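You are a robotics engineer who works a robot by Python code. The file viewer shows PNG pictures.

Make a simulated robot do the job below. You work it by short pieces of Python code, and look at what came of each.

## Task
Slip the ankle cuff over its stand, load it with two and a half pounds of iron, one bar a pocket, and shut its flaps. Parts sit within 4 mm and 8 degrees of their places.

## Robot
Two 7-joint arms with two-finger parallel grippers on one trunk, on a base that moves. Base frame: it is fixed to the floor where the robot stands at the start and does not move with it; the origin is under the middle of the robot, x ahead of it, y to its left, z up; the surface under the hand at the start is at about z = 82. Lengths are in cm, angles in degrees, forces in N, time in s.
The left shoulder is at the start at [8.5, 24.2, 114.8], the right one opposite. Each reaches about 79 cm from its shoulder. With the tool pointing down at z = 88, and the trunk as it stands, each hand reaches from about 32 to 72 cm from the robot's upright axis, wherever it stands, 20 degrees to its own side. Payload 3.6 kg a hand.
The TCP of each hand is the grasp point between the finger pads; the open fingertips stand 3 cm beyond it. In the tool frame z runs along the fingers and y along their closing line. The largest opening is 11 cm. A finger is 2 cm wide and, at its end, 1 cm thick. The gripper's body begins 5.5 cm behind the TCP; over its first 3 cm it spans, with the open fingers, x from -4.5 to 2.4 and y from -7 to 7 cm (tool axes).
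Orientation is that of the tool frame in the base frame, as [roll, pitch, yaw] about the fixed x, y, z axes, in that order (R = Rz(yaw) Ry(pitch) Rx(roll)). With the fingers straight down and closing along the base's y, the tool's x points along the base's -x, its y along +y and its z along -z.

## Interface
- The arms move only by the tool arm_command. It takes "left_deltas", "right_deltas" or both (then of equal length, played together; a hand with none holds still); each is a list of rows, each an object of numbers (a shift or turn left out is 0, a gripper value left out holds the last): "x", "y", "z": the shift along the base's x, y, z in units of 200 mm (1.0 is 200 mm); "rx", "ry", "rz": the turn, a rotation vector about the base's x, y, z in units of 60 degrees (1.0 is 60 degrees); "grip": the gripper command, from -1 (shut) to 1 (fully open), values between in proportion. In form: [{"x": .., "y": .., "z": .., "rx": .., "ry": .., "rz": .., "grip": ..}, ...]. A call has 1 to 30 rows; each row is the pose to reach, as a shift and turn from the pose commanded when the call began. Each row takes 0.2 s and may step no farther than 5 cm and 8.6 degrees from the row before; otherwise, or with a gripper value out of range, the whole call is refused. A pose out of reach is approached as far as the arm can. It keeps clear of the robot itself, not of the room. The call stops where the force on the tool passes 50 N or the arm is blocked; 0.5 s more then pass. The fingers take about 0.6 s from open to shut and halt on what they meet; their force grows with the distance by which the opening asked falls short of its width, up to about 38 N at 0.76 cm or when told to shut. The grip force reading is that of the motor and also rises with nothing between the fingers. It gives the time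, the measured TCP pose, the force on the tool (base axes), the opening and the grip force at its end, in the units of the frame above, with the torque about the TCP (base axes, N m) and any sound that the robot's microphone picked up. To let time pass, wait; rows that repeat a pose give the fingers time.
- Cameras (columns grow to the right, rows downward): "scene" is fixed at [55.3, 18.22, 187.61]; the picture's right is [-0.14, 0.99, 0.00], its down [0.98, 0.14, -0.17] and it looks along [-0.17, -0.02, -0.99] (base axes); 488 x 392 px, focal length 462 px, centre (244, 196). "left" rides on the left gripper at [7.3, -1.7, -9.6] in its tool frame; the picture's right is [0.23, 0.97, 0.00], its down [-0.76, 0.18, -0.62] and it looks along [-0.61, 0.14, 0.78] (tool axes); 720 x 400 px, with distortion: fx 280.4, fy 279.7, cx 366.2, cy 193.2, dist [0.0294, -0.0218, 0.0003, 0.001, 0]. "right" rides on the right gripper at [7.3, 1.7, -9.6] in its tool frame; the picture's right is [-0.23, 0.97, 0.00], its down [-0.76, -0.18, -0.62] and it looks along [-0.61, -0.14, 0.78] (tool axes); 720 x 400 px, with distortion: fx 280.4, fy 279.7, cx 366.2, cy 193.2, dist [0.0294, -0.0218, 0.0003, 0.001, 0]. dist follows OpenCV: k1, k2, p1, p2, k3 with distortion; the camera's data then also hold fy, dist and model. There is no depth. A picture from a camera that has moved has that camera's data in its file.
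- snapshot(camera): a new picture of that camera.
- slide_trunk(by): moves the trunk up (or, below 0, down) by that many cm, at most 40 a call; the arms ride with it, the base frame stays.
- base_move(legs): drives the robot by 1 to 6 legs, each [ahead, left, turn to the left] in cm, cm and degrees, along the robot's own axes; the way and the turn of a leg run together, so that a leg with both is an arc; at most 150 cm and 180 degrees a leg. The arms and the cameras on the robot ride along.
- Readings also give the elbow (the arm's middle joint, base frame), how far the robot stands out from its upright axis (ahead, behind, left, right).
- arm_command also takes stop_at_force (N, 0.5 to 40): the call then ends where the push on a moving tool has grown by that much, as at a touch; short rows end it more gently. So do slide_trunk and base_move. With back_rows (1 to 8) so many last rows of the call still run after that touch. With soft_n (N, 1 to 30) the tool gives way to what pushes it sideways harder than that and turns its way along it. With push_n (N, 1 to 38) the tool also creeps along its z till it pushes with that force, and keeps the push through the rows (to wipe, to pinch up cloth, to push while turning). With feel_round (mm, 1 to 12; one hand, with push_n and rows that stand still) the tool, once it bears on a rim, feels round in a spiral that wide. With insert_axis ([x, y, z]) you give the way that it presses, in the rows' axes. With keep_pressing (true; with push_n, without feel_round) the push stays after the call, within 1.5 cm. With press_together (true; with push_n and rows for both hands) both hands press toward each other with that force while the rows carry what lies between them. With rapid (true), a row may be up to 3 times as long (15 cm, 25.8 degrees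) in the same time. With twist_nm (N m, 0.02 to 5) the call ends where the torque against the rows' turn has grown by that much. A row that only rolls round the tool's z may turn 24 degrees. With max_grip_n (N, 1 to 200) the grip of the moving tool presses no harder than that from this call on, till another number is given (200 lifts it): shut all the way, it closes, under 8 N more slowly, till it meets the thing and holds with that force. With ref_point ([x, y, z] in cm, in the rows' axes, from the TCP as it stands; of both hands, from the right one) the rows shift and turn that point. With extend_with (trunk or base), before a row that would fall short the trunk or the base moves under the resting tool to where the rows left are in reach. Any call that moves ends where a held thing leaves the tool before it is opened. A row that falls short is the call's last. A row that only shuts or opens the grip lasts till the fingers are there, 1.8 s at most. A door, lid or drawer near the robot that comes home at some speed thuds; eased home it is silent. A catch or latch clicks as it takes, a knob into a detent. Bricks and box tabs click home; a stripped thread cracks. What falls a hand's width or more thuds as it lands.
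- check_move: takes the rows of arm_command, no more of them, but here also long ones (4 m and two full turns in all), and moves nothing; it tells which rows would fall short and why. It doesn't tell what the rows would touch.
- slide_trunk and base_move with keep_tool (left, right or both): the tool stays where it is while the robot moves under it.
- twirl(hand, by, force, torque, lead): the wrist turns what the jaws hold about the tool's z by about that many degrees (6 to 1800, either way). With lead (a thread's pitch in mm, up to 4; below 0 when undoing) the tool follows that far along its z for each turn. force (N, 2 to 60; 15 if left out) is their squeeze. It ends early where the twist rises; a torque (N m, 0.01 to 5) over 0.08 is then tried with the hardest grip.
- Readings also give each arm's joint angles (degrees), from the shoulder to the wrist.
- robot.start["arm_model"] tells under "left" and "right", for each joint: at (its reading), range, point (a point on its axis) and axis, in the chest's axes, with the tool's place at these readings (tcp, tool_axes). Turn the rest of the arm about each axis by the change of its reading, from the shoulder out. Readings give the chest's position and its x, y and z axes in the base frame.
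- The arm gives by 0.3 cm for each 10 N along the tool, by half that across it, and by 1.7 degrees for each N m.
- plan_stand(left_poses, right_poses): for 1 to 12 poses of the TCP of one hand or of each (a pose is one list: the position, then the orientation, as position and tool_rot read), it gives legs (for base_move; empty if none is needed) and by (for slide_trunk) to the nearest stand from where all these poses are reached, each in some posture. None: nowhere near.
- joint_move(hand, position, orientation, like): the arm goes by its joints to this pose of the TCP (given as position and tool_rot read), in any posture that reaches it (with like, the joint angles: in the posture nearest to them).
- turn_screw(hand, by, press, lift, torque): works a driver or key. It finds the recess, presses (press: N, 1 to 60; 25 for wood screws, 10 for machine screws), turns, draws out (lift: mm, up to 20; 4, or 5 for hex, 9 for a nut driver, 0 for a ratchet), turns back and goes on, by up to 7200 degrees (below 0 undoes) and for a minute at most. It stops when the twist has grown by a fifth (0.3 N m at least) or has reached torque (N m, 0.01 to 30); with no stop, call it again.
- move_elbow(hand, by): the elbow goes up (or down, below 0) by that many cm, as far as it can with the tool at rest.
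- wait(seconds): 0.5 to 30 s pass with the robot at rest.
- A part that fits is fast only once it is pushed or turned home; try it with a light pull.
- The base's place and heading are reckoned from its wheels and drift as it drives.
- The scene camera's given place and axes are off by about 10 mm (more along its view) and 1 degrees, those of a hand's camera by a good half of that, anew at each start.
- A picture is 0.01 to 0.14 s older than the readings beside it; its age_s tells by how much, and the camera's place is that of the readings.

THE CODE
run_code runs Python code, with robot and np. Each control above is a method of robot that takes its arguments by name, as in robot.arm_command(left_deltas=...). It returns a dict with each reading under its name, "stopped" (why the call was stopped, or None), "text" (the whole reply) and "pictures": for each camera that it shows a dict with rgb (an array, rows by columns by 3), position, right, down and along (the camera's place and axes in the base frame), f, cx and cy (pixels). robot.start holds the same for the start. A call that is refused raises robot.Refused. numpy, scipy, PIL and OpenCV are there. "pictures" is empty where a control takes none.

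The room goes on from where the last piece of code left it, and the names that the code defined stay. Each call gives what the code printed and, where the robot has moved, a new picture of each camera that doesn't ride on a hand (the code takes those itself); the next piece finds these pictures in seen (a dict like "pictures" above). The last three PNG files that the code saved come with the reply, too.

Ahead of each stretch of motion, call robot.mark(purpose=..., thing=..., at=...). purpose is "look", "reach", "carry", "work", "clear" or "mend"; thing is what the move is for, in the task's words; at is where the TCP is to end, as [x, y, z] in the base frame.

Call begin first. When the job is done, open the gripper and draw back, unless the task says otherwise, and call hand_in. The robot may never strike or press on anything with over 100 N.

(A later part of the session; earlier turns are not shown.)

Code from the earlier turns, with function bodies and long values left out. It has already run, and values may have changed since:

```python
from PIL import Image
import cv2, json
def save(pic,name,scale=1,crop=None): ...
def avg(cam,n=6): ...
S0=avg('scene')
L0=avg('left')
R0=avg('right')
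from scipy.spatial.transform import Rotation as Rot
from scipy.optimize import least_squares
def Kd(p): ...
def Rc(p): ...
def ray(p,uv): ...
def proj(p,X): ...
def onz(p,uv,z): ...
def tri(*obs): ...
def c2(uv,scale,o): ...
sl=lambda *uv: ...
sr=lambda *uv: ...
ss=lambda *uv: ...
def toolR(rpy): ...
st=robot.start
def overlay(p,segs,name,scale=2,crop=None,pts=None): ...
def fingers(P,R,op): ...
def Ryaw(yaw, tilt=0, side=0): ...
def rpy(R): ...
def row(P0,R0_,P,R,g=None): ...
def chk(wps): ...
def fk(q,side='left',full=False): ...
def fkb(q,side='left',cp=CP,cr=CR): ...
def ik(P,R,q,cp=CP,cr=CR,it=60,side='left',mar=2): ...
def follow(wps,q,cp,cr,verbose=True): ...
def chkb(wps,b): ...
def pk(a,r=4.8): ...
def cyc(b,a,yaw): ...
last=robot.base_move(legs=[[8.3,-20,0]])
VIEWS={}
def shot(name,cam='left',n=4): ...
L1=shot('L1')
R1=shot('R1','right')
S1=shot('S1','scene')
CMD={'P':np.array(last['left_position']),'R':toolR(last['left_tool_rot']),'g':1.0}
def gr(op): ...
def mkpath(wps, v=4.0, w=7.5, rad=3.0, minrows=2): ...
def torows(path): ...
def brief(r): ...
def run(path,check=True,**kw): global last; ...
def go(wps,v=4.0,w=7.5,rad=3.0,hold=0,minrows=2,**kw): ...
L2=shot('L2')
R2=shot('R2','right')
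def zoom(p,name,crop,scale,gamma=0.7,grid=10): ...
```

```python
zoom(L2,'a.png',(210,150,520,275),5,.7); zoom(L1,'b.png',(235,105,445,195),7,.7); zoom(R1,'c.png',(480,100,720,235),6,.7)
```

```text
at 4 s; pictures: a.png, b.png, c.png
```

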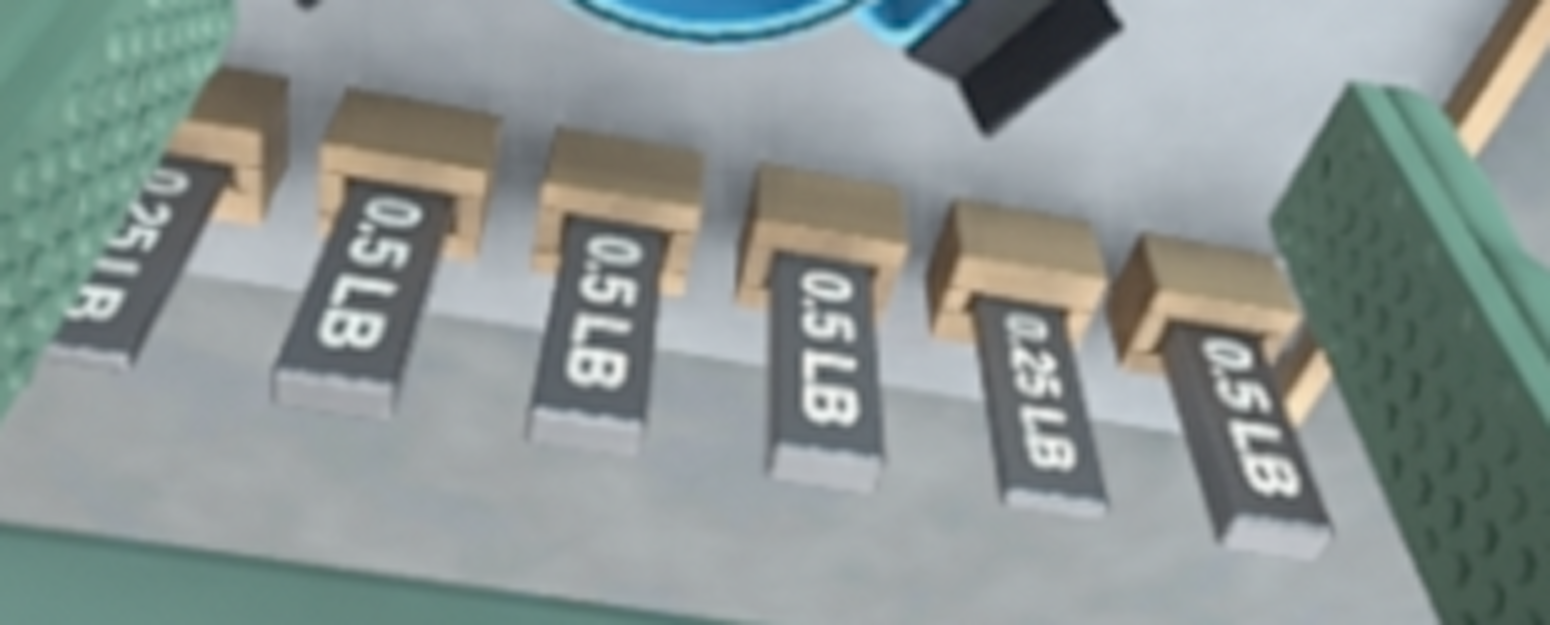

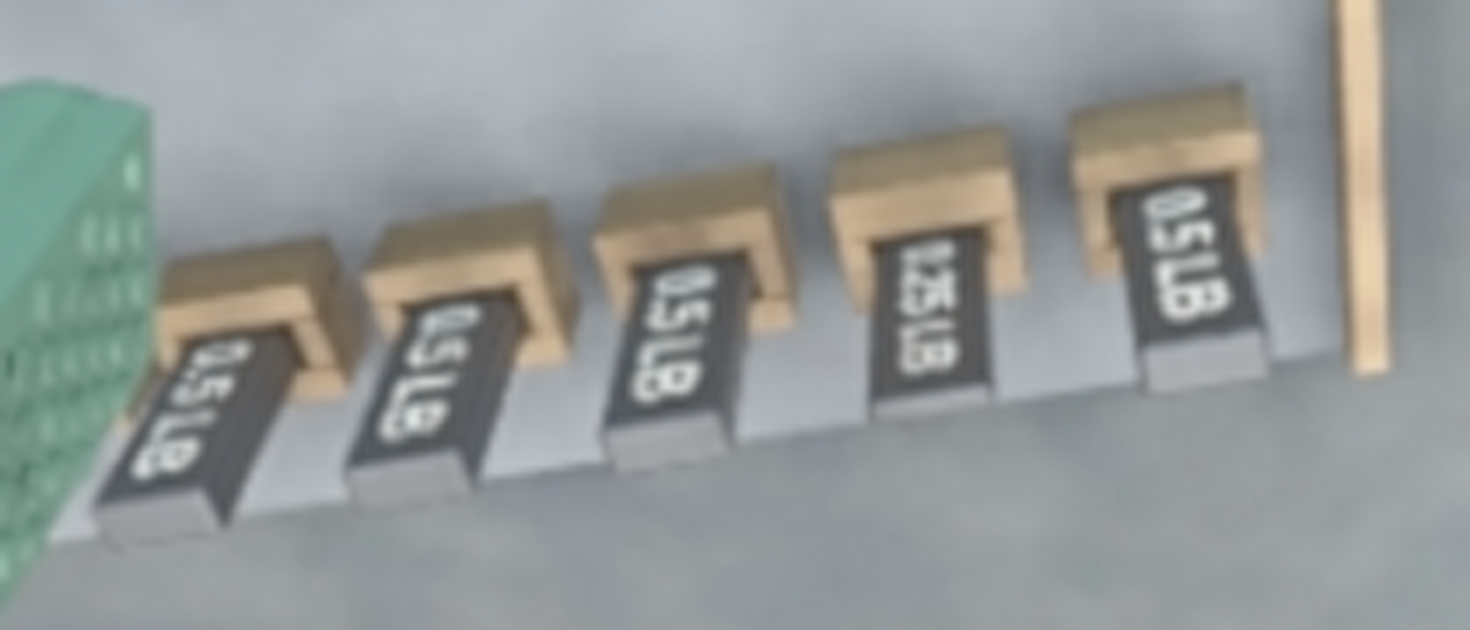

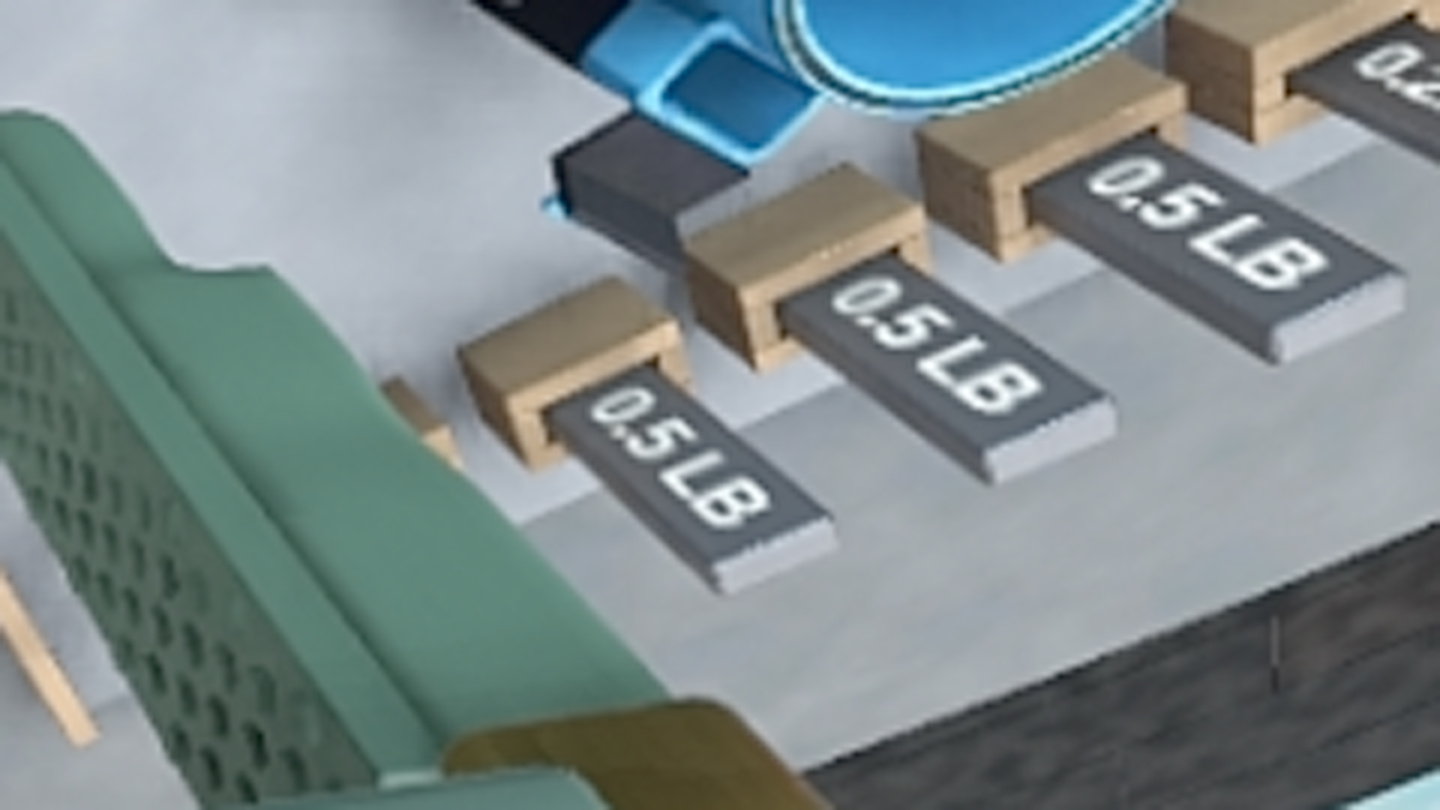

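```python
def Rz(a): return Rot.from_euler('z',a,degrees=True).as_matrix()
# nominal camera in tool frame
NOM={}
for c,p in (('left',L0),('right',R0)):
    print(c,p['R'].T@(p['position']-p['P']), (p['R'].T@Rc(p)).T)
for nm in ('L1','L2'):
    p=VIEWS[nm]; print(nm,p['R'].T@(p['position']-p['P']),p['position'])
PAR={};SIG={};PRI={}
def par(n,v,s): PAR[n]=float(v);PRI[n]=float(v);SIG[n]=s
for c,sp,sr_ in (('left',.45,.6),('right',.45,.6),('scene',1.2,1.0)):
    for k in 'xyz': par(c+'_t'+k,0,sp);par(c+'_r'+k,0,sr_)
par('odo_x',0,.6);par('odo_y',0,.6);par('odo_a',0,.6)
def addview(nm,sp=.03,sr_=.06):
    for k in 'xyz': par(nm+'_t'+k,0,sp);par(nm+'_r'+k,0,sr_)
for nm in ('L0','R0','L2','R2'): addview(nm)
for nm in ('L1','R1'): addview(nm,.12,.12)
def v3(q,n): return np.array([q[n+k] for k in 'xyz'])
def rv(v): return cv2.Rodrigues(np.radians(np.array(v,float)))[0]
def cam(nm,q=None):
    q=q or PAR; p=VIEWS[nm]; c=p['cam']
    if 'Rc' not in p: p['Rc']=Rc(p)
    R=p['Rc']; pos=p['position']+R@v3(q,c+'_t'); R=R@rv(v3(q,c+'_r'))
    if nm+'_tx' in q: pos=pos+v3(q,nm+'_t'); R=rv(v3(q,nm+'_r'))@R
    if nm in('L0','R0'):
        A=rv([0,0,q['odo_a']]); pos=A@pos+np.array([q['odo_x'],q['odo_y'],0]); R=A@R
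    o=dict(p); o.update(position=pos,right=R[:,0],down=R[:,1],along=R[:,2],Rc=R); return o
def camtool(nm,q=None):
    # camera in the tool frame
    q=q or PAR; p=VIEWS[nm]; c=p['cam']; p0=VIEWS['L0' if c=='left' else 'R0']; R=Rc(p0)
    pos=p0['position']+R@v3(q,c+'_t'); R=R@rv(v3(q,c+'_r')); pos=p0['R'].T@(pos-p0['P']); R=p0['R'].T@R
    o=dict(p); o.update(position=pos,right=R[:,0],down=R[:,1],along=R[:,2],Rc=R); return o
def fproj(p,X):
    Y=(np.atleast_2d(X)-p['position'])@p['Rc']; x=Y[:,0]/Y[:,2];y=Y[:,1]/Y[:,2]
    if 'dist' in p:
        k1,k2,p1,p2,k3=p['dist']; r2=x*x+y*y; f=1+k1*r2+k2*r2*r2
        x,y=x*f+2*p1*x*y+p2*(r2+2*x*x),y*f+p1*(r2+2*y*y)+2*p2*x*y
    return np.c_[p['f']*x+p['cx'],p.get('fy',p['f'])*y+p['cy']]
for n,v in dict(cx=50.7,cy=6.5,psi=22,cz=82.3,rh=5.9,zh=8.5,wf=1.7,rb=7.5,zb=9.4,rt=7,zt=10.5,Rd=3.7,H=10,bx=64.3,by=11.6,ba=22,pitch=5.5,bz=91.3,bw=1.3,bt=.6,hw=2.1,ht=1.4,hz=84.5,gz=82.3).items(): par(n,v,30)
par('cz',82.3,.001)
par('fx',1,.05);par('fz',3,.05);par('fy',0,.04)
def cuffpt(q,k,r,t,z,pre=''):
    a=np.radians(q[pre+'psi']+60*(k+1)); return np.array([q[pre+'cx']+r*np.cos(a)-t*np.sin(a),q[pre+'cy']+r*np.sin(a)+t*np.cos(a),q[pre+'cz']+z])
def rowpt(q,j,u,v,z):
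    a=np.radians(q['ba']); v=v+(j-3)*q['pitch']; return np.array([q['bx']+u*np.cos(a)-v*np.sin(a),q['by']+u*np.sin(a)+v*np.cos(a),z])
def pt(q,n):
    if n[0]=='k':
        k=int(n[1]);s=1 if n[3]=='+' else -1; l=n[2].lower(); return cuffpt(q,k,q['r'+l],s*q['wf'],q['z'+l])
    if n[0]=='j':
        j=int(n[1]);s=1 if n[-1]=='+' else -1; f=-1 if n[-2]=='f' else 1
        if len(n)==4: return rowpt(q,j,f*q['bt'],s*q['bw'],q['bz'])
        return rowpt(q,j,f*q['ht'],s*q['hw'],q[n[2]+'z'])
    if n[0]=='F': return np.array([(1 if n[1]=='+' else -1)*q['fx'],(1 if n[2]=='+' else -1)*(5.495+q['fy']),q['fz']])
    return v3(q,n)
OBS=[]
def ob(view,o,scale,d,s=.6):
    for n,uv in d.items(): OBS.append((view,n,c2(uv,scale,o),s))
ob('L2',(240,0),6,{'k1H+':(1105,358),'k1H-':(1145,605),'k1B+':(1213,304),'k1B-':(1247,561),'k1T+':(1297,308),'k1T-':(1323,577),'k0H+':(1063,822),'k0H-':(908,963),'k0B-':(970,998),'k0T+':(1167,933),'k0T-':(1005,1063),'k3H+':(222,394),'k3H-':(368,176),'k3B+':(130,297),'k3T+':(46,278),'k3T-':(192,27),'k4H+':(325,850),'k4H-':(220,645),'k4B+':(245,858),'k4B-':(137,660),'k4T+':(188,912)},1)
ob('L1',(155,0),8,{'k3H+':(283,448),'k3H-':(283,205),'k3B+':(198,403),'k3B-':(192,152),'k3T+':(102,410),'k3T-':(80,152),'k4H+':(598,847),'k4H-':(413,680),'k4B-':(375,738),'k4T+':(507,943),'k4T-':(316,788),'k0H-':(1143,745),'k0H+':(1187,540),'k0B-':(1240,765),'k0T-':(1272,812),'k0T+':(1325,605),'k1H+':(915,60),'k1H-':(1112,278)},1)
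ob('R1',(535,0),8,{'k1H+':(1205,105),'k1H-':(1355,238),'k1B-':(1405,125),'k4H-':(410,945),'k4H+':(560,1028),'k3T+':(240,805),'k3T-':(312,535),'k2H+':(660,277)},1.2)
ob('L0',(0,0),7,{'k2T+':(12,200),'k2B+':(100,218),'k2H+':(128,315),'k4T+':(395,997),'k4T-':(212,878),'k0T-':(958,892),'k1T+':(498,245)},1.2)
ob('R0',(365,95),7,{'k3T+':(143,682),'k4T-':(270,835),'k4T+':(402,882)},1.2)
ob('S0',(138,192),10,{'k2T+':(318,125),'k2T-':(465,88),'k1T+':(708,155),'k1T-':(810,258),'k0T+':(876,505),'k0T-':(835,648),'k4T+':(250,805),'k4T-':(142,693),'k3T+':(88,443),'k3T-':(135,298)},.8)
ob('L2',(210,150),5,{'j2f-':(278,368),'j2f+':(397,380),'j2b-':(276,402),'j2b+':(392,416),'j3f-':(535,406),'j3f+':(645,418),'j3b-':(530,440),'j3b+':(640,452),'j4f-':(775,444),'j4f+':(884,456),'j4b-':(768,477),'j4b+':(877,491),'j6f-':(1234,516),'j6f+':(1334,528),'j6b-':(1219,547),'j6b+':(1320,560),
 'j2gf-':(347,88),'j2gf+':(501,116),'j2hf+':(491,175),'j2hb+':(474,260),'j3gf-':(558,126),'j3gf+':(703,152),'j3hb-':(532,268),'j3hb+':(684,294),'j4gf-':(760,162),'j4gf+':(902,188),'j4hf+':(908,243),'j4hb-':(737,302),'j5gf-':(954,199),'j5gf+':(1091,222),'j5hf-':(956,256),'j5hf+':(1105,279),'j5hb-':(932,338),'j6gf-':(1142,232),'j6hf-':(1155,290),'j6hb-':(1123,368)})
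ob('L1',(235,105),7,{'j2f-':(95,510),'j2f+':(205,490),'j2b+':(222,530),'j3f-':(348,468),'j3f+':(462,449),'j3b+':(474,490),'j4f-':(603,430),'j4f+':(722,412),'j4b+':(736,453),'j6f-':(1140,350),'j6f+':(1264,329),'j6b-':(1148,394),'j6b+':(1270,375),'j2gf+':(330,235),'j2hf+':(305,285),'j2hb+':(345,395),'j3gf+':(548,200),'j3hf-':(365,273),'j3hf+':(533,248),'j3hb+':(565,360),'j4gf+':(773,163),'j4hf-':(595,237),'j4hf+':(768,208),'j4hb+':(794,326),'j5gf+':(1003,124),'j5hf-':(832,201),'j5hf+':(1010,170),'j5hb+':(1026,288),'j6gf-':(1070,113),'j6gf+':(1243,84),'j6hf-':(1076,162),'j6hf+':(1258,133),'j6hb-':(1094,277),'Rlf':(1371,373)})
ob('R1',(480,100),6,{'j2f-':(712,566),'j2f+':(829,514),'j2b-':(723,596),'j2b+':(837,545),'j3f-':(985,452),'j3f+':(1110,397),'j3b-':(994,485),'j3b+':(1117,431),'j4f-':(1275,328),'j4f+':(1402,270),'j4b-':(1281,365),'j4b+':(1405,308),'j2gf-':(457,350),'j2gf+':(615,273),'j2hf-':(508,403),'j2hf+':(677,318),'j2hb-':(534,472),'j3gf+':(848,160),'j3hf-':(738,293),'j3hf+':(921,203),'j3hb-':(759,373),'j4gf-':(915,132),'j4hf-':(990,175),'j4hf+':(1186,84),'j4hb-':(1004,264),'j5hf-':(1252,52),'j5hb-':(1257,145),'Rrf':(90,742)})
ob('R0',(365,95),7,{'j2gf-':(447,843),'j2gf+':(582,787),'j2hf-':(466,908),'j3hf-':(662,828),'j3hb+':(843,820),'j1gf-':(278,925),'j0gf-':(115,997),'j0gf+':(232,946),'j3f-':(780,1018),'j3f+':(884,978)},.8)
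ob('R0',(0,0),2,{'Rlf':(1204,349),'Rrn':(589,341),'Tnr':(438,323),'j6f-':(1178,391),'j6f+':(1217,373),'j6gf+':(1146,293),'j6gf-':(1097,319)},.9)
ob('R1',(0,0),2,{'Rrn':(832,193),'Tnr':(647,179)},.9)
ob('L0',(0,0),2,{'Rlf':(602,349),'dot':(853.5,127),'Tfl':(1082,415),'Rrf':(190,406),'j0f-':(92,408),'j0b+':(127,413)},.9)
ob('L1',(0,0),2,{'dot':(1349,47),'Tfl':(1332,385),'Rrn':(164,6)},.9)
ob('L2',(0,0),2,{'Rln':(1204,50)},.9)
ob('S0',(80,160),4,{'Rlf':(902,609),'Rrf':(154,812),'Rrn':(44,268),'Rln':(759,85)},.6)
ob('S0',(325,150),8,{'dot':(509,411)},.4); ob('S0',(0,0),5,{'Tnr':(209,1032)},.6)
ob('S0',(110,270),7,{'j6hf-':(1109,116),'j6hf+':(1237,82),'j6hb-':(1134,211),'j4hf-':(770,206),'j4hf+':(899,172),'j4hb-':(793,302),'j4hb+':(919,268),'j2hf-':(425,296),'j2hb-':(447,394),'j0hf-':(74,388),'j0hb-':(98,490),'j0f-':(50,440),'j0b-':(60,477),'j6f+':(1241,122),'j6b+':(1249,160),'j4f-':(796,246),'j4b-':(804,279)},.6)
ob('L0',(150,90),4,{'F+-':(428,124),'F--':(429,262),'F++':(1322,307),'F-+':(1256,420)},.8)
ob('R0',(170,90),4,{'F+-':(352,296),'F--':(415,405),'F++':(1192,128),'F-+':(1194,268)},.8)
for n,v in dict(Rlf=(61.9,33.4,83.4),Rrf=(76,-9,83.4),Rrn=(50,-18,83.4),Rln=(35,24,83.4),dot=(37,46,96),Tnr=(46,-30,82),Tfl=(65,80,82)).items():
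    for k,x in zip('xyz',v): par(n+k,x,30)
EXTRA=[]
def resid(q):
    out=[]; byv={}
    for v,n,uv,s in OBS: byv.setdefault((v,n[0]=='F'),[]).append((n,uv,s))
    for (v,tool),l in byv.items():
        c=camtool(v,q) if tool else cam(v,q)
        out.append(((fproj(c,np.array([pt(q,n) for n,_,_ in l]))-np.array([u for _,u,_ in l]))/np.array([s for _,_,s in l])[:,None]).ravel())
    for f in EXTRA: out.append(f(q))
    return np.concatenate(out)
def solve(fun,names=None,loss='soft_l1',nfev=30):
    names=names or list(PAR); pr=np.array([PRI[n] for n in names]); sg=np.array([SIG[n] for n in names])
    def f(x):
        q=dict(PAR);q.update(zip(names,x)); r=fun(q); r=np.sign(r)*np.sqrt(2*(np.sqrt(1+(r/1.5)**2)-1))*1.5
        return np.r_[r,(x-pr)/sg]
    r=least_squares(f,np.array([PAR[n] for n in names]),x_scale=np.minimum(sg,.3),max_nfev=nfev); PAR.update(zip(names,r.x))
    sd=np.sqrt(np.diag(np.linalg.inv(r.jac.T@r.jac))); print('rms',np.sqrt(np.mean(fun(PAR)**2)).round(2)); return dict(zip(names,sd))
def show(sd,names=None): print('; '.join(f'{n} {PAR[n]:.2f}±{sd[n]:.2f}' for n in (names or sd) if n in sd and (names or not(n[0] in 'LR' and n[1].isdigit()))))
sd=solve(resid); show(sd)
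for v,n,uv,s in OBS:
    e=fproj(camtool(v) if n[0]=='F' else cam(v),pt(PAR,n))[0]-uv
    if np.linalg.norm(e)>1.6 or n[0]=='F': print(v,n,e)
```

```text
left [ 7.4  -1.59 -9.55] [[ 0.23  0.97 -0.  ]
 [-0.76  0.18 -0.62]
 [-0.61  0.14  0.78]]
right [ 7.43  1.87 -9.63] [[-0.23  0.97  0.  ]
 [-0.76 -0.18 -0.62]
 [-0.61 -0.14  0.78]]
L1 [ 7.15 -1.44 -9.63] [ 39.66  18.31 125.33]
L2 [ 7.28 -1.77 -9.57] [ 42.86   3.4  113.58]
rms 0.53
left_tx -0.26±0.04; left_rx 0.07±0.17; left_ty -0.27±0.06; left_ry -0.39±0.12; left_tz 0.41±0.11; left_rz 0.05±0.11; right_tx -0.06±0.05; right_rx 0.24±0.16; right_ty -0.01±0.06; right_ry 0.64±0.16; right_tz -0.39±0.11; right_rz -0.22±0.13; scene_tx 0.35±0.44; scene_rx 0.06±0.30; scene_ty 1.07±0.50; scene_ry 0.64±0.25; scene_tz 0.90±0.26; scene_rz -0.00±0.16; odo_x 0.08±0.10; odo_y 0.02±0.16; odo_a -0.03±0.12; cx 50.37±0.07; cy 6.94±0.06; psi 22.57±0.17; cz 82.30±0.00; rh 5.84±0.03; zh 9.26±0.15; wf 1.56±0.01; rb 7.23±0.04; zb 8.73±0.16; rt 7.87±0.03; zt 9.93±0.14; Rd 3.70±30.00; H 10.00±30.00; bx 64.24±0.10; by 12.70±0.08; ba 22.56±0.16; pitch 5.41±0.02; bz 91.80±0.15; bw 1.21±0.01; bt 0.53±0.02; hw 1.97±0.01; ht 1.45±0.02; hz 85.19±0.18; gz 82.72±0.19; fx 0.96±0.02; fz 3.00±0.05; fy 0.02±0.04; Rlfx 61.82±0.16; Rlfy 33.96±0.14; Rlfz 83.79±0.26; Rrfx 77.60±0.19; Rrfy -4.06±0.12; Rrfz 83.81±0.23; Rrnx 50.12±0.12; Rrny -15.63±0.12; Rrnz 83.46±0.25; Rlnx 34.17±0.13; Rlny 22.56±0.18; Rlnz 83.77±0.32; dotx 37.29±0.13; doty 46.35±0.16; dotz 95.08±0.23; Tnrx 46.85±0.16; Tnry -28.31±0.20; Tnrz 81.26±0.40; Tflx 60.22±0.38; Tfly 81.15±0.69; Tflz 82.30±0.59
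R1 k3T- [0.65 2.98]
R0 j3hf- [-0.92 -1.41]
L0 F+- [-0.13 -0.37]
L0 F-- [0.23 0.9 ]
L0 F++ [ 0.05 -0.18]
L0 F-+ [-0.06  0.34]
R0 F+- [0.47 0.22]
R0 F-- [-0.29  0.42]
R0 F++ [ 0.06 -0.  ]
R0 F-+ [-0.62 -1.51]
at 4 s; pictures: none, as the robot has not moved
```

```python
from scipy.ndimage import map_coordinates, gaussian_filter
TC={'left':np.array([7.3,-1.7,-9.6]),'right':np.array([7.3,1.7,-9.6])}
def camtool(nm,q=None):
    q=q or PAR; p=VIEWS[nm]; c=p['cam']; p0=VIEWS['L0' if c=='left' else 'R0']; R=p0['R'].T@Rc(p0)
    pos=TC[c]+R@v3(q,c+'_t'); R=R@rv(v3(q,c+'_r'))
    o=dict(p); o.update(position=pos,right=R[:,0],down=R[:,1],along=R[:,2],Rc=R); return o
for nm in ('L0','R0','L2','R2'):
    for k in 'xyz': SIG[nm+'_t'+k]=.08; SIG[nm+'_r'+k]=.1
def circ(c,r,n=72,a0=0,a1=360): 
    a=np.radians(np.linspace(a0,a1,n)); return np.c_[c[0]+r*np.cos(a),c[1]+r*np.sin(a),np.full(n,c[2])]
def samp(img,uv): return np.stack([map_coordinates(img[...,k].astype(float),[uv[...,1],uv[...,0]],order=3,mode='nearest') for k in range(3)],-1)
def darkline(view,X,rng=2.5):
    c=cam(view); uv=fproj(c,X); t=np.gradient(uv,axis=0); t/=np.linalg.norm(t,axis=1)[:,None]; n=np.c_[-t[:,1],t[:,0]]
    s=np.linspace(-rng,rng,41); g=lambda d:samp(c['rgb'],uv[:,None]+n[:,None]*(s+d)[None,:,None])[...,1]
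    sc=np.minimum(g(1.6),g(-1.6))-g(0)+.5*(g(1.6)+g(-1.6)-2*g(0)); i=sc.argmax(1); ok=(sc.max(1)>25)&(i>0)&(i<40)
    return uv+n*s[i][:,None],n,ok
PAR['H']=10.3;PAR['Rd']=3.75
rimX=lambda q:circ((q['cx'],q['cy'],q['cz']+q['H']),q['Rd'],60,0,354)
for it in range(3):
    M={v:darkline(v,rimX(PAR),4 if it==0 else 2) for v in ('L0','L1','L2','R0','R1')}
    def frim(q,M=M):
        X=rimX(q); return np.concatenate([(((fproj(cam(v,q),X)-m[0])*m[1]).sum(1)/.6)[m[2]] for v,m in M.items()])
    EXTRA=[frim]; sd=solve(resid,None if it==2 else ['H','Rd','cx','cy'])
show(sd)
def cuffsegs(q,pre='',flaps=True):
    c=(q[pre+'cx'],q[pre+'cy']);z0=q[pre+'cz']; sg=[(circ((*c,z0+q['H']),q['Rd']),(255,0,0))]
    for k in range(5):
        for s in (1,-1): sg.append([cuffpt(q,k,q['r'+l],s*q['wf'],q['z'+l],pre) for l in 'hbt'])
        for l in 'hbt': sg.append([cuffpt(q,k,q['r'+l],s*q['wf'],q['z'+l],pre) for s in (1,-1)])
    return sg
overlay(cam('L2'),cuffsegs(PAR),'a.png',6,(240,0,470,185));overlay(cam('R1'),cuffsegs(PAR),'b.png',7,(535,0,720,145));overlay(cam('L0'),cuffsegs(PAR),'c.png',7,(0,0,180,150))
```

```text
rms 1.31
rms 0.97
rms 0.43
left_tx -0.14±0.04; left_rx 0.05±0.14; left_ty -0.37±0.05; left_ry -0.35±0.12; left_tz 0.41±0.11; left_rz 0.07±0.11; right_tx 0.11±0.05; right_rx 0.30±0.15; right_ty -0.11±0.06; right_ry 0.51±0.15; right_tz -0.47±0.11; right_rz -0.24±0.13; scene_tx 0.40±0.44; scene_rx 0.12±0.29; scene_ty 1.07±0.50; scene_ry 0.66±0.25; scene_tz 0.96±0.27; scene_rz 0.00±0.16; odo_x 0.05±0.11; odo_y 0.03±0.15; odo_a -0.03±0.13; cx 50.24±0.09; cy 7.00±0.07; psi 22.58±0.17; cz 82.30±0.00; rh 5.83±0.03; zh 9.18±0.16; wf 1.55±0.01; rb 7.21±0.04; zb 8.65±0.17; rt 7.86±0.03; zt 9.84±0.16; Rd 3.90±0.01; H 10.69±0.15; bx 64.11±0.13; by 12.78±0.09; ba 22.54±0.16; pitch 5.41±0.02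; bz 91.70±0.17; bw 1.21±0.01; bt 0.53±0.02; hw 1.97±0.01; ht 1.45±0.02; hz 85.08±0.19; gz 82.62±0.20; fx 0.96±0.02; fz 2.99±0.05; fy 0.02±0.04; Rlfx 61.70±0.17; Rlfy 34.05±0.16; Rlfz 83.70±0.27; Rrfx 77.47±0.20; Rrfy -4.00±0.13; Rrfz 83.72±0.24; Rrnx 49.99±0.13; Rrny -15.55±0.13; Rrnz 83.35±0.25; Rlnx 34.03±0.14; Rlny 22.65±0.18; Rlnz 83.63±0.33; dotx 37.16±0.14; doty 46.46±0.18; dotz 94.96±0.24; Tnrx 46.70±0.16; Tnry -28.25±0.21; Tnrz 81.19±0.39; Tflx 60.14±0.39; Tfly 81.35±0.73; Tflz 82.17±0.60
at 4 s; pictures: a.png, b.png, c.png
```

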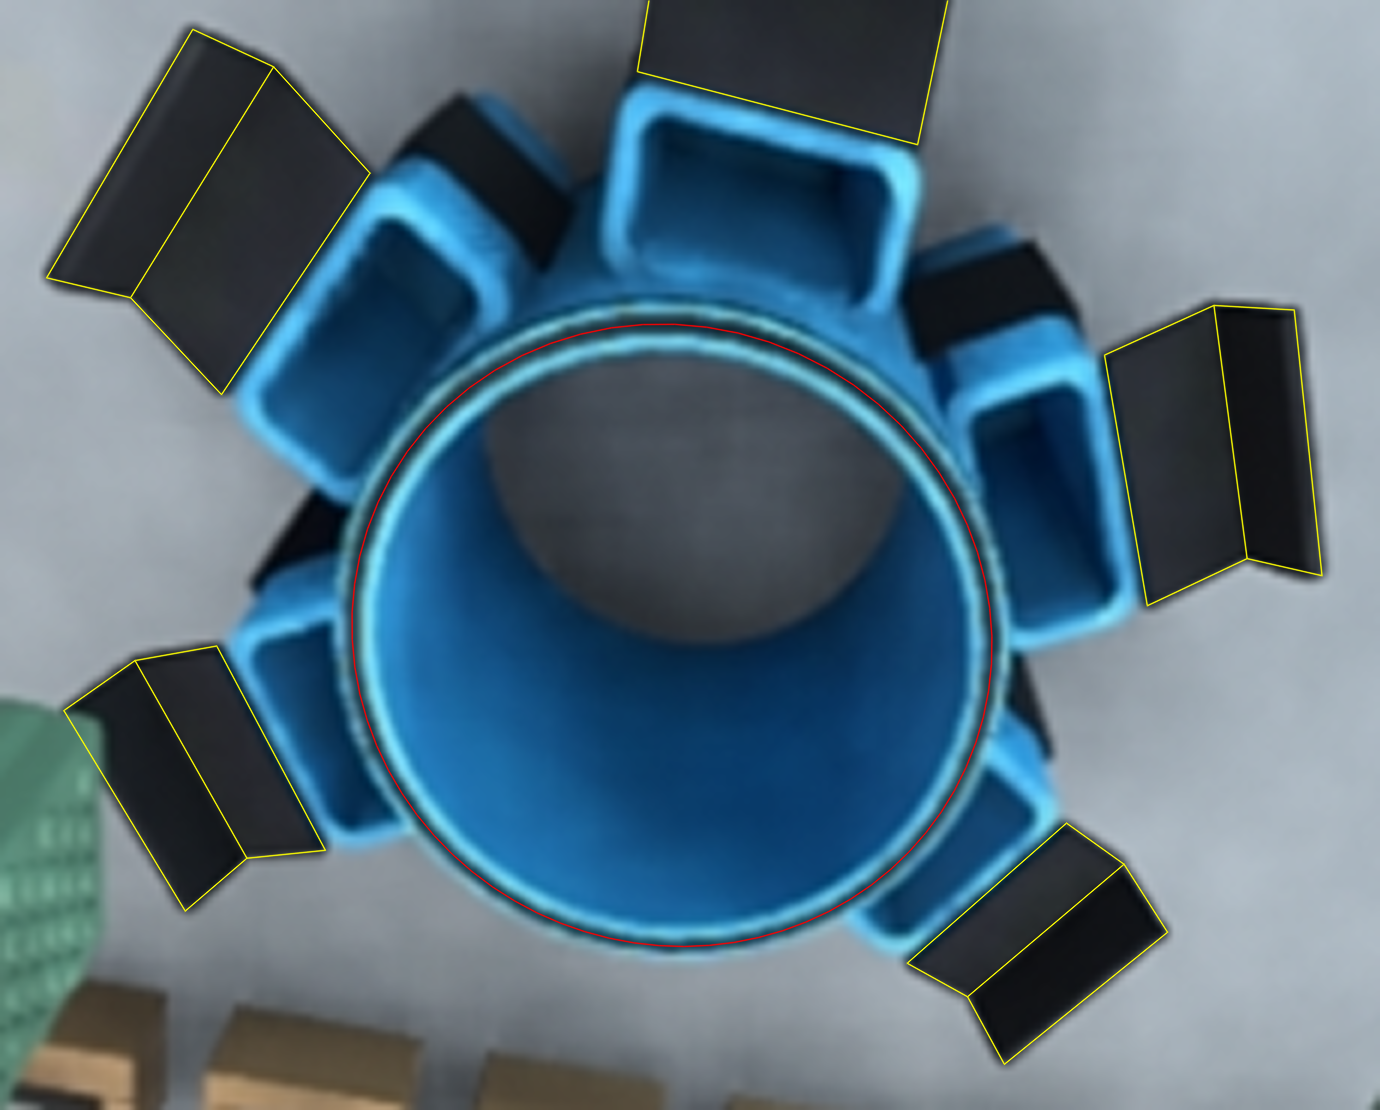

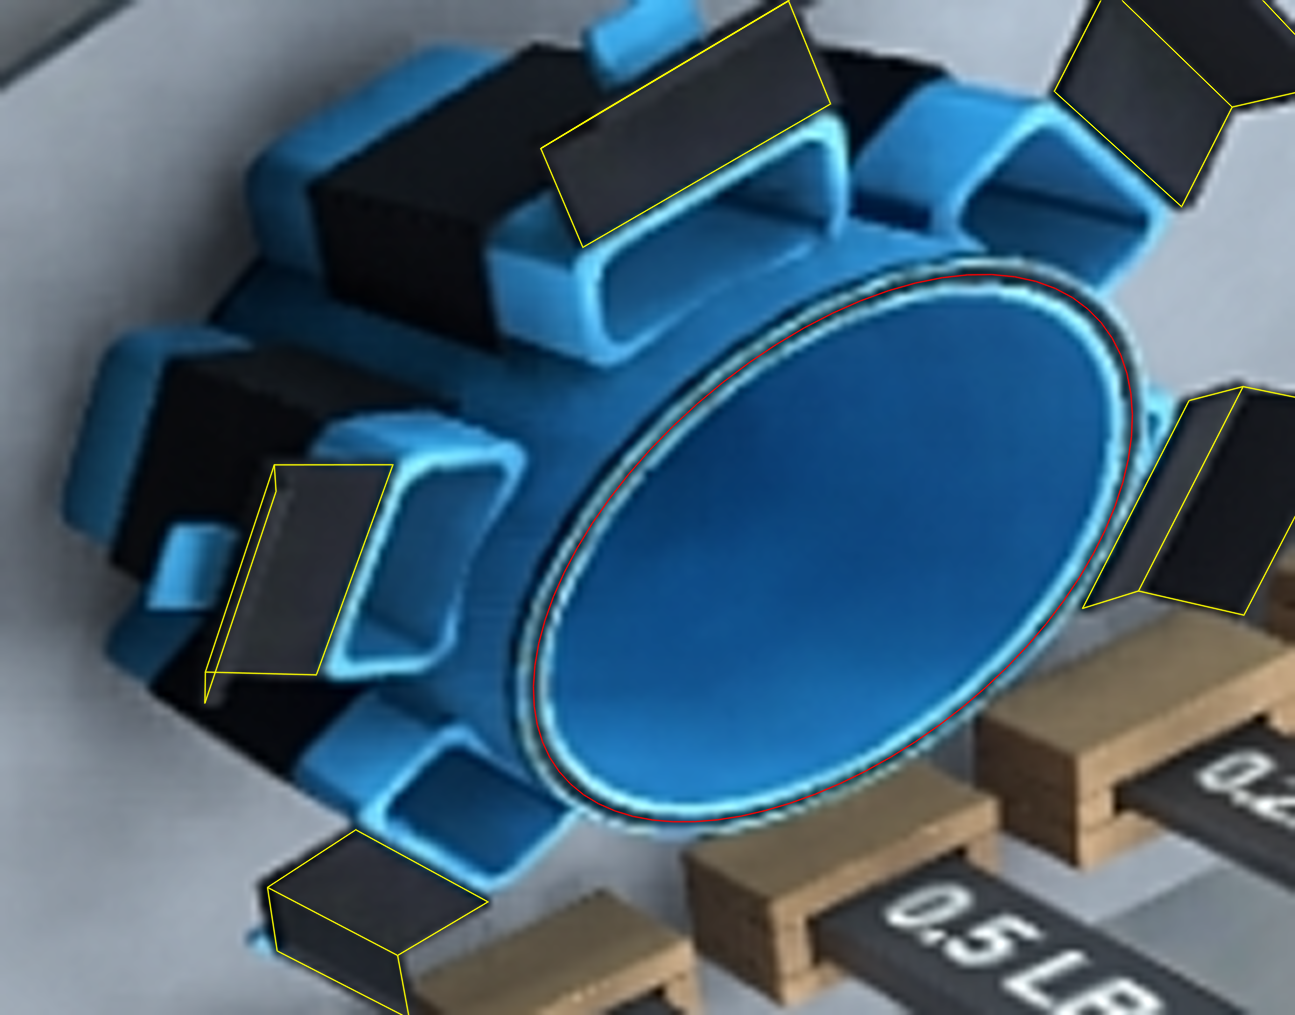

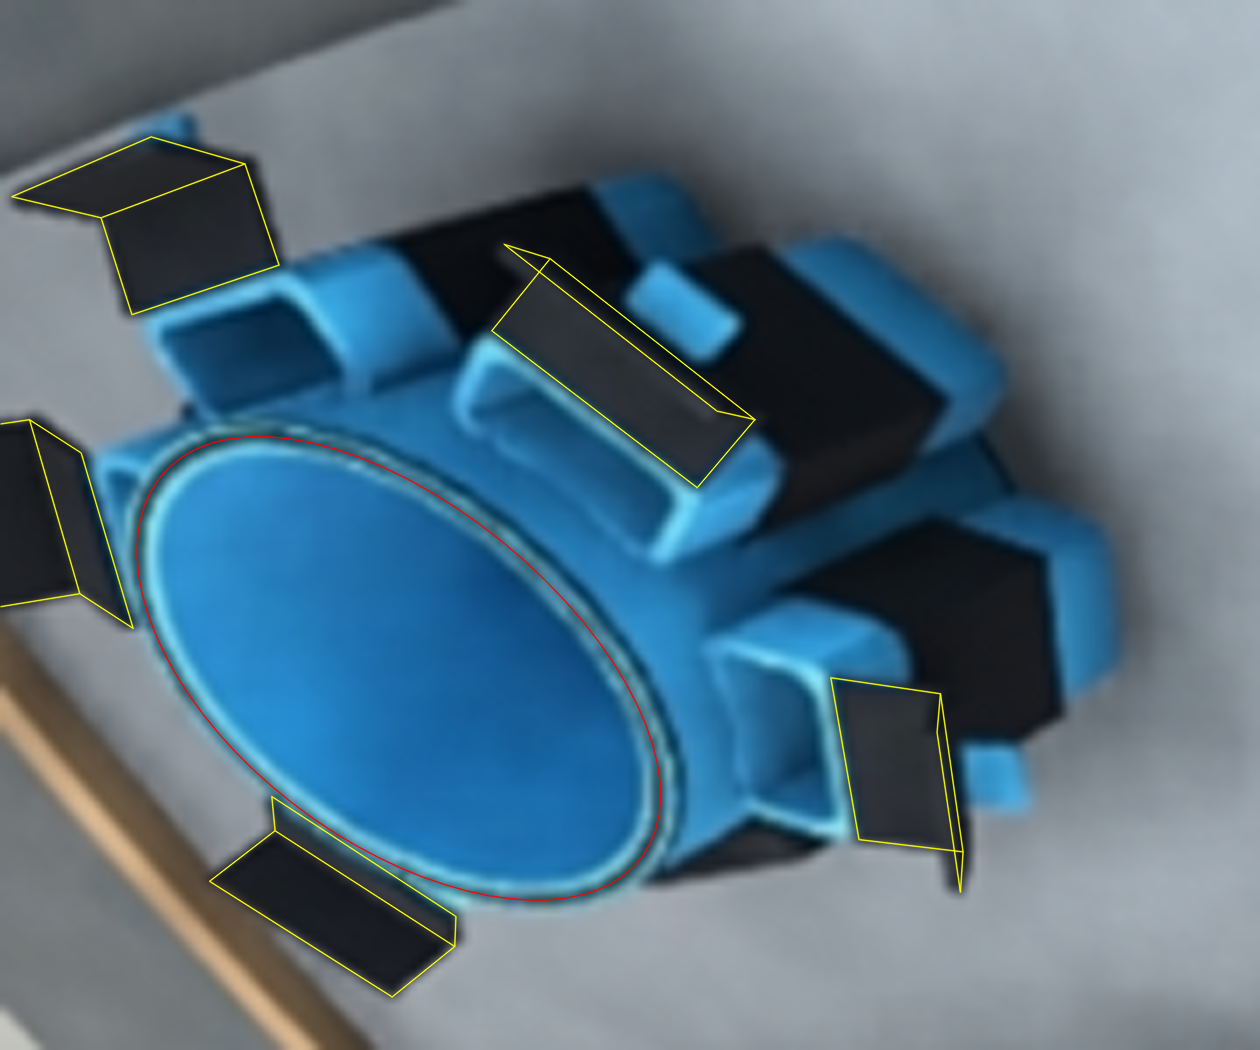

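```python
def loc(X,k,pre='',q=None):
    q=q or PAR; a=np.radians(q[pre+'psi']+60*(k+1)); d=np.array(X)-np.array([q[pre+'cx'],q[pre+'cy'],0]); return np.array([d[0]*np.cos(a)+d[1]*np.sin(a),-d[0]*np.sin(a)+d[1]*np.cos(a),d[2]])
cL0,cL1,cL2,cR0,cR1,cS=[cam(n) for n in('L0','L1','L2','R0','R1','S0')]
a2=lambda *u:c2(u,6,(240,0)); a1=lambda *u:c2(u,8,(155,0)); b1=lambda *u:c2(u,8,(535,0))
# mouth outer corner of k2, +side
for k,o in [(2,[(cL2,a2(640,100)),(cL1,a1(440,35)),(cR1,b1(672,298)),(cL0,sl(155,325))]),(2,[(cL2,a2(905,163)),(cR1,b1(948,145)),(cL0,sl(293,285))]),(1,[(cL2,a2(1092,368)),(cL1,a1(908,85)),(cL0,sl(487,345)),(cR1,b1(1197,132))]),(1,[(cL2,a2(1122,608)),(cL1,a1(1090,297)),(cL0,sl(685,497)),(cR1,b1(1322,245))])]:
    X,e=tri(*o); print('corner',k,loc(X,k),e)
zm=91.35
for k,pts in [(2,[(770,140),(633,190),(882,240),(750,280),(775,108),(610,180),(912,240)]),(1,[(1103,490),(1030,397),(1065,615),(975,450)]),(3,[(320,305),(440,250),(290,445),(420,385)])]:
    print(k,[loc(onz(cL2,a2(*u),zm),k)[:2] for u in pts])
print('rim in/out',[np.linalg.norm(onz(cL2,a2(*u),93.0)[:2]-[PAR['cx'],PAR['cy']]).round(2) for u in[(377,620),(970,640),(335,620),(1008,640),(660,352),(670,927),(660,300),(670,957)]])
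for z in (82.3,82.6,82.9): print('bottom',z,[np.linalg.norm(onz(cL2,a2(*u),z)[:2]-[PAR['cx'],PAR['cy']]).round(2) for u in[(487,440),(700,645),(560,585),(860,570),(905,480)]])
# tab
for k,o in [(0,[(cL0,sl(1030,808)),(cL1,a1(1318,715))]),(0,[(cL0,sl(1015,745)),(cL1,a1(1340,637))]),(3,[(cR1,b1(167,695)),(cR0,sr(115,590))]),(3,[(cR1,b1(197,600)),(cR0,sr(115,542))]),(1,[(cL0,sl(742,320)),(cL1,a1(1187,62)),(cS,ss(793,228))]),(2,[(cR1,b1(667,45)),(cR0,sr(300,235))])]:
    X,e=tri(*o); print('tab',k,loc(X,k),e)
zoom(L1,'a.png',(515,0,720,85),7,1);zoom(S1,'b.png',(330,168,420,252),10,1);zoom(L2,'c.png',(590,100,720,270),6,1)
```

```text
corner 2 [ 5.57  1.45 91.34] [array([0.5, 0.2]), array([-0.3,  0.2]), array([-0.2, -0.4]), array([0.1, 0.3])]
corner 2 [ 5.56 -1.5  91.46] [array([0.1, 1.3]), array([-0.4, -0.3]), array([-0.5, -0.2])]
corner 1 [ 5.62  1.46 91.57] [array([-0.6,  0.4]), array([-0.1, -0.1]), array([0.1, 0.2]), array([ 0.4, -0.7])]
corner 1 [ 5.54 -1.48 91.43] [array([ 0.1, -0.4]), array([-0.1, -0.5]), array([ 0.3, -0.3]), array([0.1, 1.1])]
2 [array([5.51, 0.02]), array([4.71, 1.41]), array([ 4.84, -1.44]), array([ 4.11, -0.06]), array([5.81, 0.03]), array([4.75, 1.68]), array([ 4.91, -1.77])]
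1 [array([ 5.57, -0.01]), array([4.92, 1.32]), array([ 4.82, -1.41]), array([4.16, 0.93])]
3 [array([ 5.51, -0.02]), array([ 4.82, -1.43]), array([4.92, 1.54]), array([ 4.15, -0.1 ])]
rim in/out [np.float64(3.59), np.float64(3.64), np.float64(4.09), np.float64(4.09), np.float64(3.62), np.float64(3.59), np.float64(4.13), np.float64(4.07)]
bottom 82.3 [np.float64(3.68), np.float64(3.83), np.float64(3.76), np.float64(3.75), np.float64(3.68)]
bottom 82.6 [np.float64(3.63), np.float64(3.71), np.float64(3.66), np.float64(3.67), np.float64(3.64)]
bottom 82.9 [np.float64(3.58), np.float64(3.59), np.float64(3.56), np.float64(3.59), np.float64(3.6)]
tab 0 [ 8.12 -0.6  90.39] [array([0., 0.]), array([-0. , -0.1])]
tab 0 [ 8.14  0.73 90.61] [array([0.2, 0.3]), array([-0.1, -0.4])]
tab 3 [ 8.16  0.6  90.45] [array([-0.1, -0.2]), array([0.1, 0.2])]
tab 3 [ 8.12 -0.62 90.45] [array([0.1, 0.2]), array([-0.1, -0.2])]
tab 1 [ 8.17 -0.58 90.36] [array([-0.1, -0.3]), array([0. , 0.5]), array([ 0., -0.])]
tab 2 [ 8.05  0.56 90.41] [array([-0.1, -0.2]), array([0.1, 0.2])]
at 4 s; pictures: a.png, b.png, c.png
```

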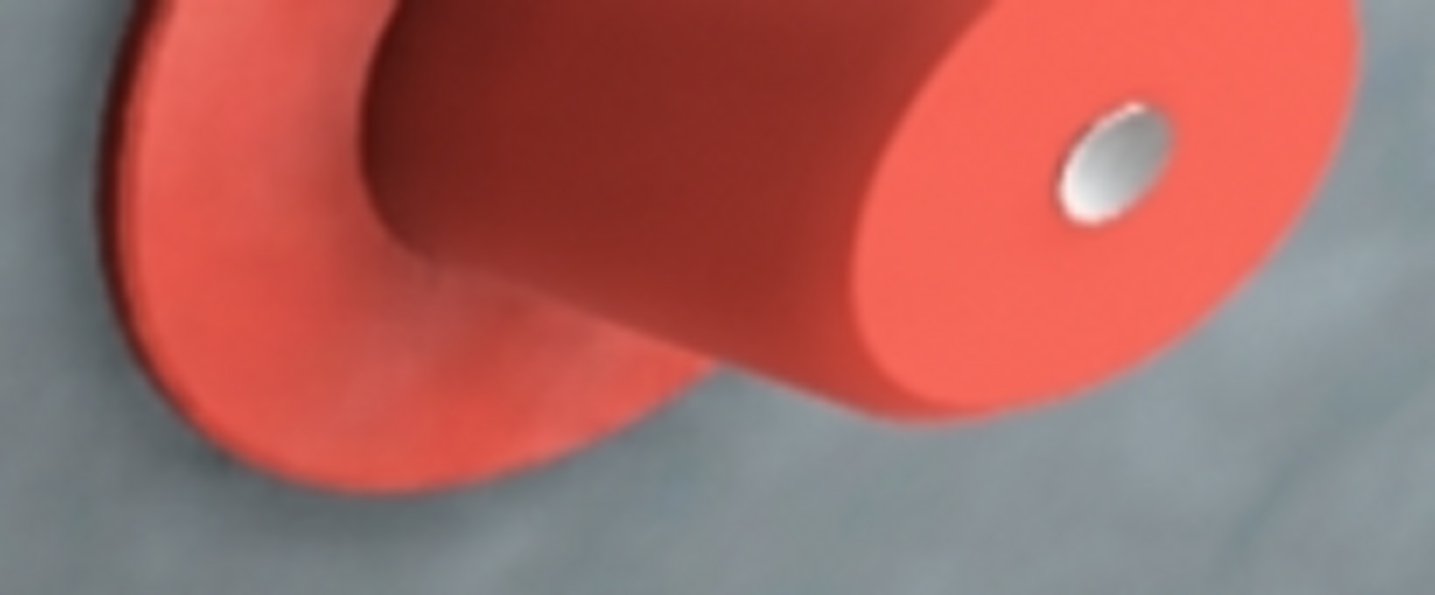

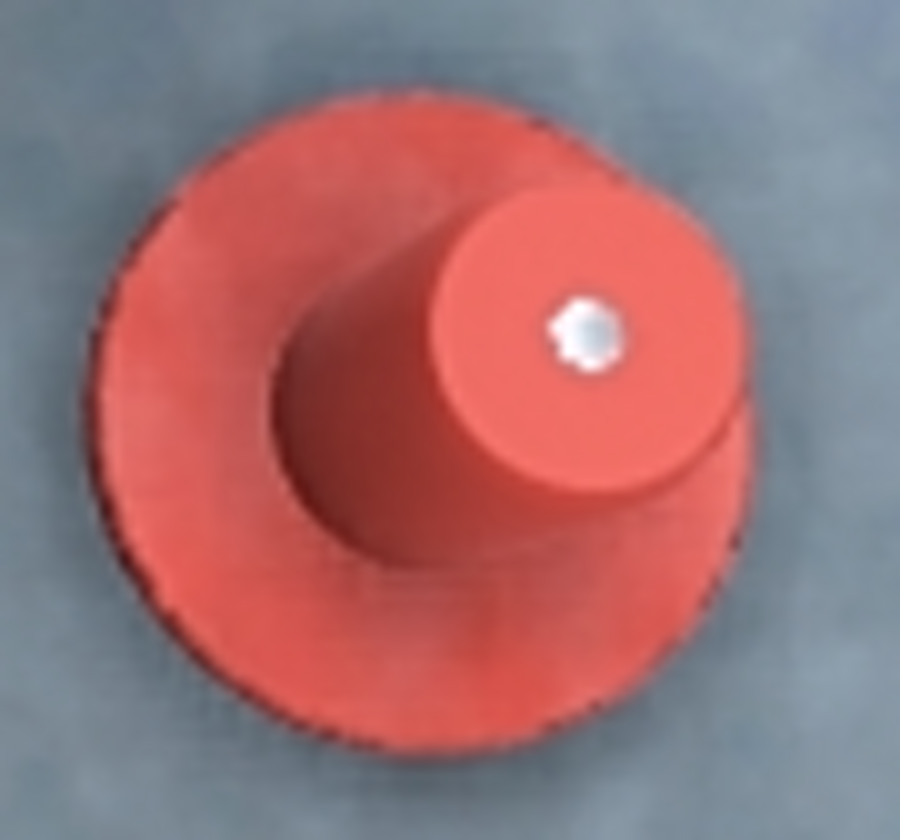

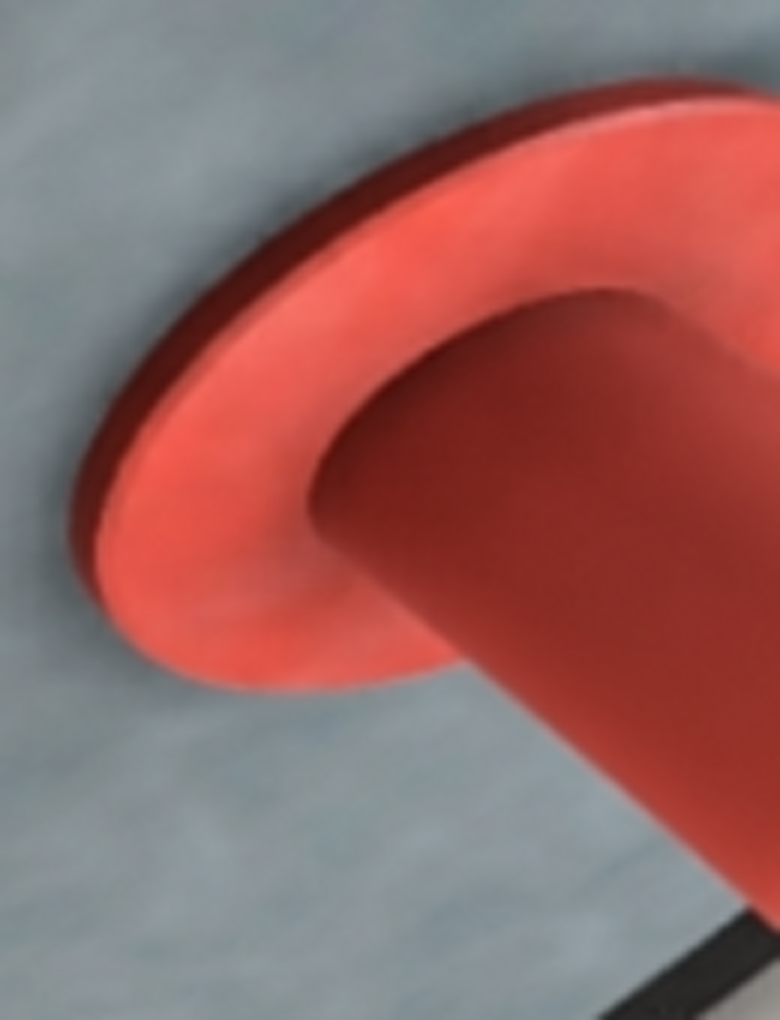

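```python
addv=None
VIEWS['S1']['cam']='scene'
CIRC=[]
def cob(view,o,scale,name,pts,s=.5):
    CIRC.append((view,name,np.array([c2(u,scale,o) for u in pts]),s))
cob('L1',(515,0),7,'top',[(852,280),(880,150),(940,55),(992,0),(870,355),(925,398),(1000,412),(1100,385),(1200,322),(1300,205),(1350,100),(1362,35)])
cob('L1',(515,0),7,'foot',[(400,0),(368,70),(358,140),(372,205),(410,250)])
cob('L1',(515,0),7,'disc',[(200,430),(290,478),(390,493),(500,477),(600,440),(700,372)])
cob('S1',(330,168),10,'top',[(431,330),(475,225),(590,180),(700,225),(748,340),(700,450),(595,492),(480,445)],.4)
cob('S1',(330,168),10,'foot',[(270,405),(285,345),(290,490),(340,545),(410,567)],.4)
cob('S1',(330,168),10,'disc',[(420,88),(756,440),(690,630),(560,733),(300,113),(520,110)],.4)
cob('L2',(590,100),6,'foot',[(307,500),(335,432),(400,368),(500,310),(600,288)])
cob('L2',(590,100),6,'disc',[(130,640),(200,680),(290,694),(400,680),(460,662)])
cob('L0',(340,0),6,'top',[(331,400),(360,290),(440,200),(555,159),(660,195),(715,280),(722,350),(690,460),(600,555),(500,580),(400,545),(345,475)])
cob('L0',(340,0),6,'foot',[(276,240),(295,160),(350,90),(440,46),(520,60)])
cob('L0',(340,0),6,'disc',[(788,150),(775,260),(740,350),(150,440),(250,540),(390,585)])
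for n,v in dict(sx=37.2,sy=46.5,top_r=3.1,top_z=95,foot_r=3.4,foot_z=83,disc_r=7.3).items(): par(n,v,30)
def fcirc(q):
    out=[]
    for v,n,uv,s in CIRC:
        c=cam(v,q); z=q['top_z'] if n=='top' else q['foot_z']; key=(v,n,len(uv))
        if key not in RAYS: RAYS[key]=ray(VIEWS[v],uv)@VIEWS[v]['Rc']
        d=RAYS[key]@c['Rc'].T; t=(z-c['position'][2])/d[:,2]; X=c['position']+d*t[:,None]
        out.append((np.linalg.norm(X[:,:2]-[q['sx'],q['sy']],axis=1)-q[n+'_r'])/(t/c['f'])/s/1.2)
    out.append([(q['dotx']-q['sx'])/.03,(q['doty']-q['sy'])/.03,(q['dotz']-q['top_z']-.05)/.08])
    return np.concatenate(out)
RAYS={}
EXTRA=[frim,fcirc]; sd=solve(resid); show(sd); print(fcirc(PAR))
```

```text
rms 0.44
left_tx -0.15±0.04; left_rx -0.02±0.12; left_ty -0.38±0.05; left_ry -0.34±0.11; left_tz 0.41±0.11; left_rz 0.08±0.11; right_tx 0.11±0.05; right_rx 0.25±0.14; right_ty -0.12±0.06; right_ry 0.51±0.14; right_tz -0.47±0.11; right_rz -0.20±0.13; scene_tx 0.56±0.34; scene_rx 0.05±0.21; scene_ty 0.97±0.37; scene_ry 0.58±0.19; scene_tz 0.97±0.23; scene_rz 0.01±0.15; odo_x 0.02±0.11; odo_y -0.04±0.14; odo_a 0.06±0.11; cx 50.26±0.09; cy 7.01±0.07; psi 22.58±0.17; cz 82.30±0.00; rh 5.84±0.03; zh 9.17±0.16; wf 1.56±0.01; rb 7.22±0.04; zb 8.64±0.17; rt 7.86±0.03; zt 9.83±0.15; Rd 3.90±0.01; H 10.68±0.15; bx 64.14±0.12; by 12.80±0.09; ba 22.54±0.15; pitch 5.41±0.02; bz 91.70±0.16; bw 1.21±0.01; bt 0.53±0.02; hw 1.98±0.01; ht 1.45±0.02; hz 85.08±0.18; gz 82.62±0.19; fx 0.96±0.02; fz 2.99±0.05; fy 0.02±0.04; Rlfx 61.73±0.17; Rlfy 34.08±0.15; Rlfz 83.69±0.26; Rrfx 77.53±0.19; Rrfy -3.98±0.13; Rrfz 83.70±0.23; Rrnx 50.01±0.13; Rrny -15.55±0.13; Rrnz 83.33±0.25; Rlnx 34.06±0.13; Rlny 22.66±0.18; Rlnz 83.64±0.32; dotx 37.13±0.13; doty 46.58±0.16; dotz 94.79±0.18; Tnrx 46.73±0.16; Tnry -28.26±0.20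; Tnrz 81.17±0.38; Tflx 60.26±0.37; Tfly 81.72±0.69; Tflz 81.95±0.55; sx 37.13±0.13; sy 46.58±0.15; top_r 3.21±0.02; top_z 94.72±0.17; foot_r 3.52±0.04; foot_z 82.99±0.19; disc_r 7.52±0.04
[-0.39  0.58  0.52  0.12 -0.28 -0.55  0.13  0.18 -0.08 -0.96 -0.35  0.26 -1.09 -0.47 -0.36 -0.21  0.03  0.47 -0.05  0.12  0.21  0.31 -1.4  -0.12
 -0.63 -0.2   0.69  0.09 -0.5  -0.09  0.22 -0.05 -0.04  0.26  0.44 -0.59  0.92  0.04 -0.02  1.06 -0.43  0.24  0.08 -0.16 -0.34 -0.02 -0.18  0.09
 -0.15  0.29 -0.17 -0.88 -0.11 -0.61 -0.7   0.2   0.3   0.09 -0.21  0.15  1.35  0.7  -0.08  0.12  0.14  0.38  0.03  0.85  0.96 -0.52 -0.28 -0.7
  0.18  0.01  0.46  0.   -0.26  0.14]
at 4 s; pictures: none, as the robot has not moved
```

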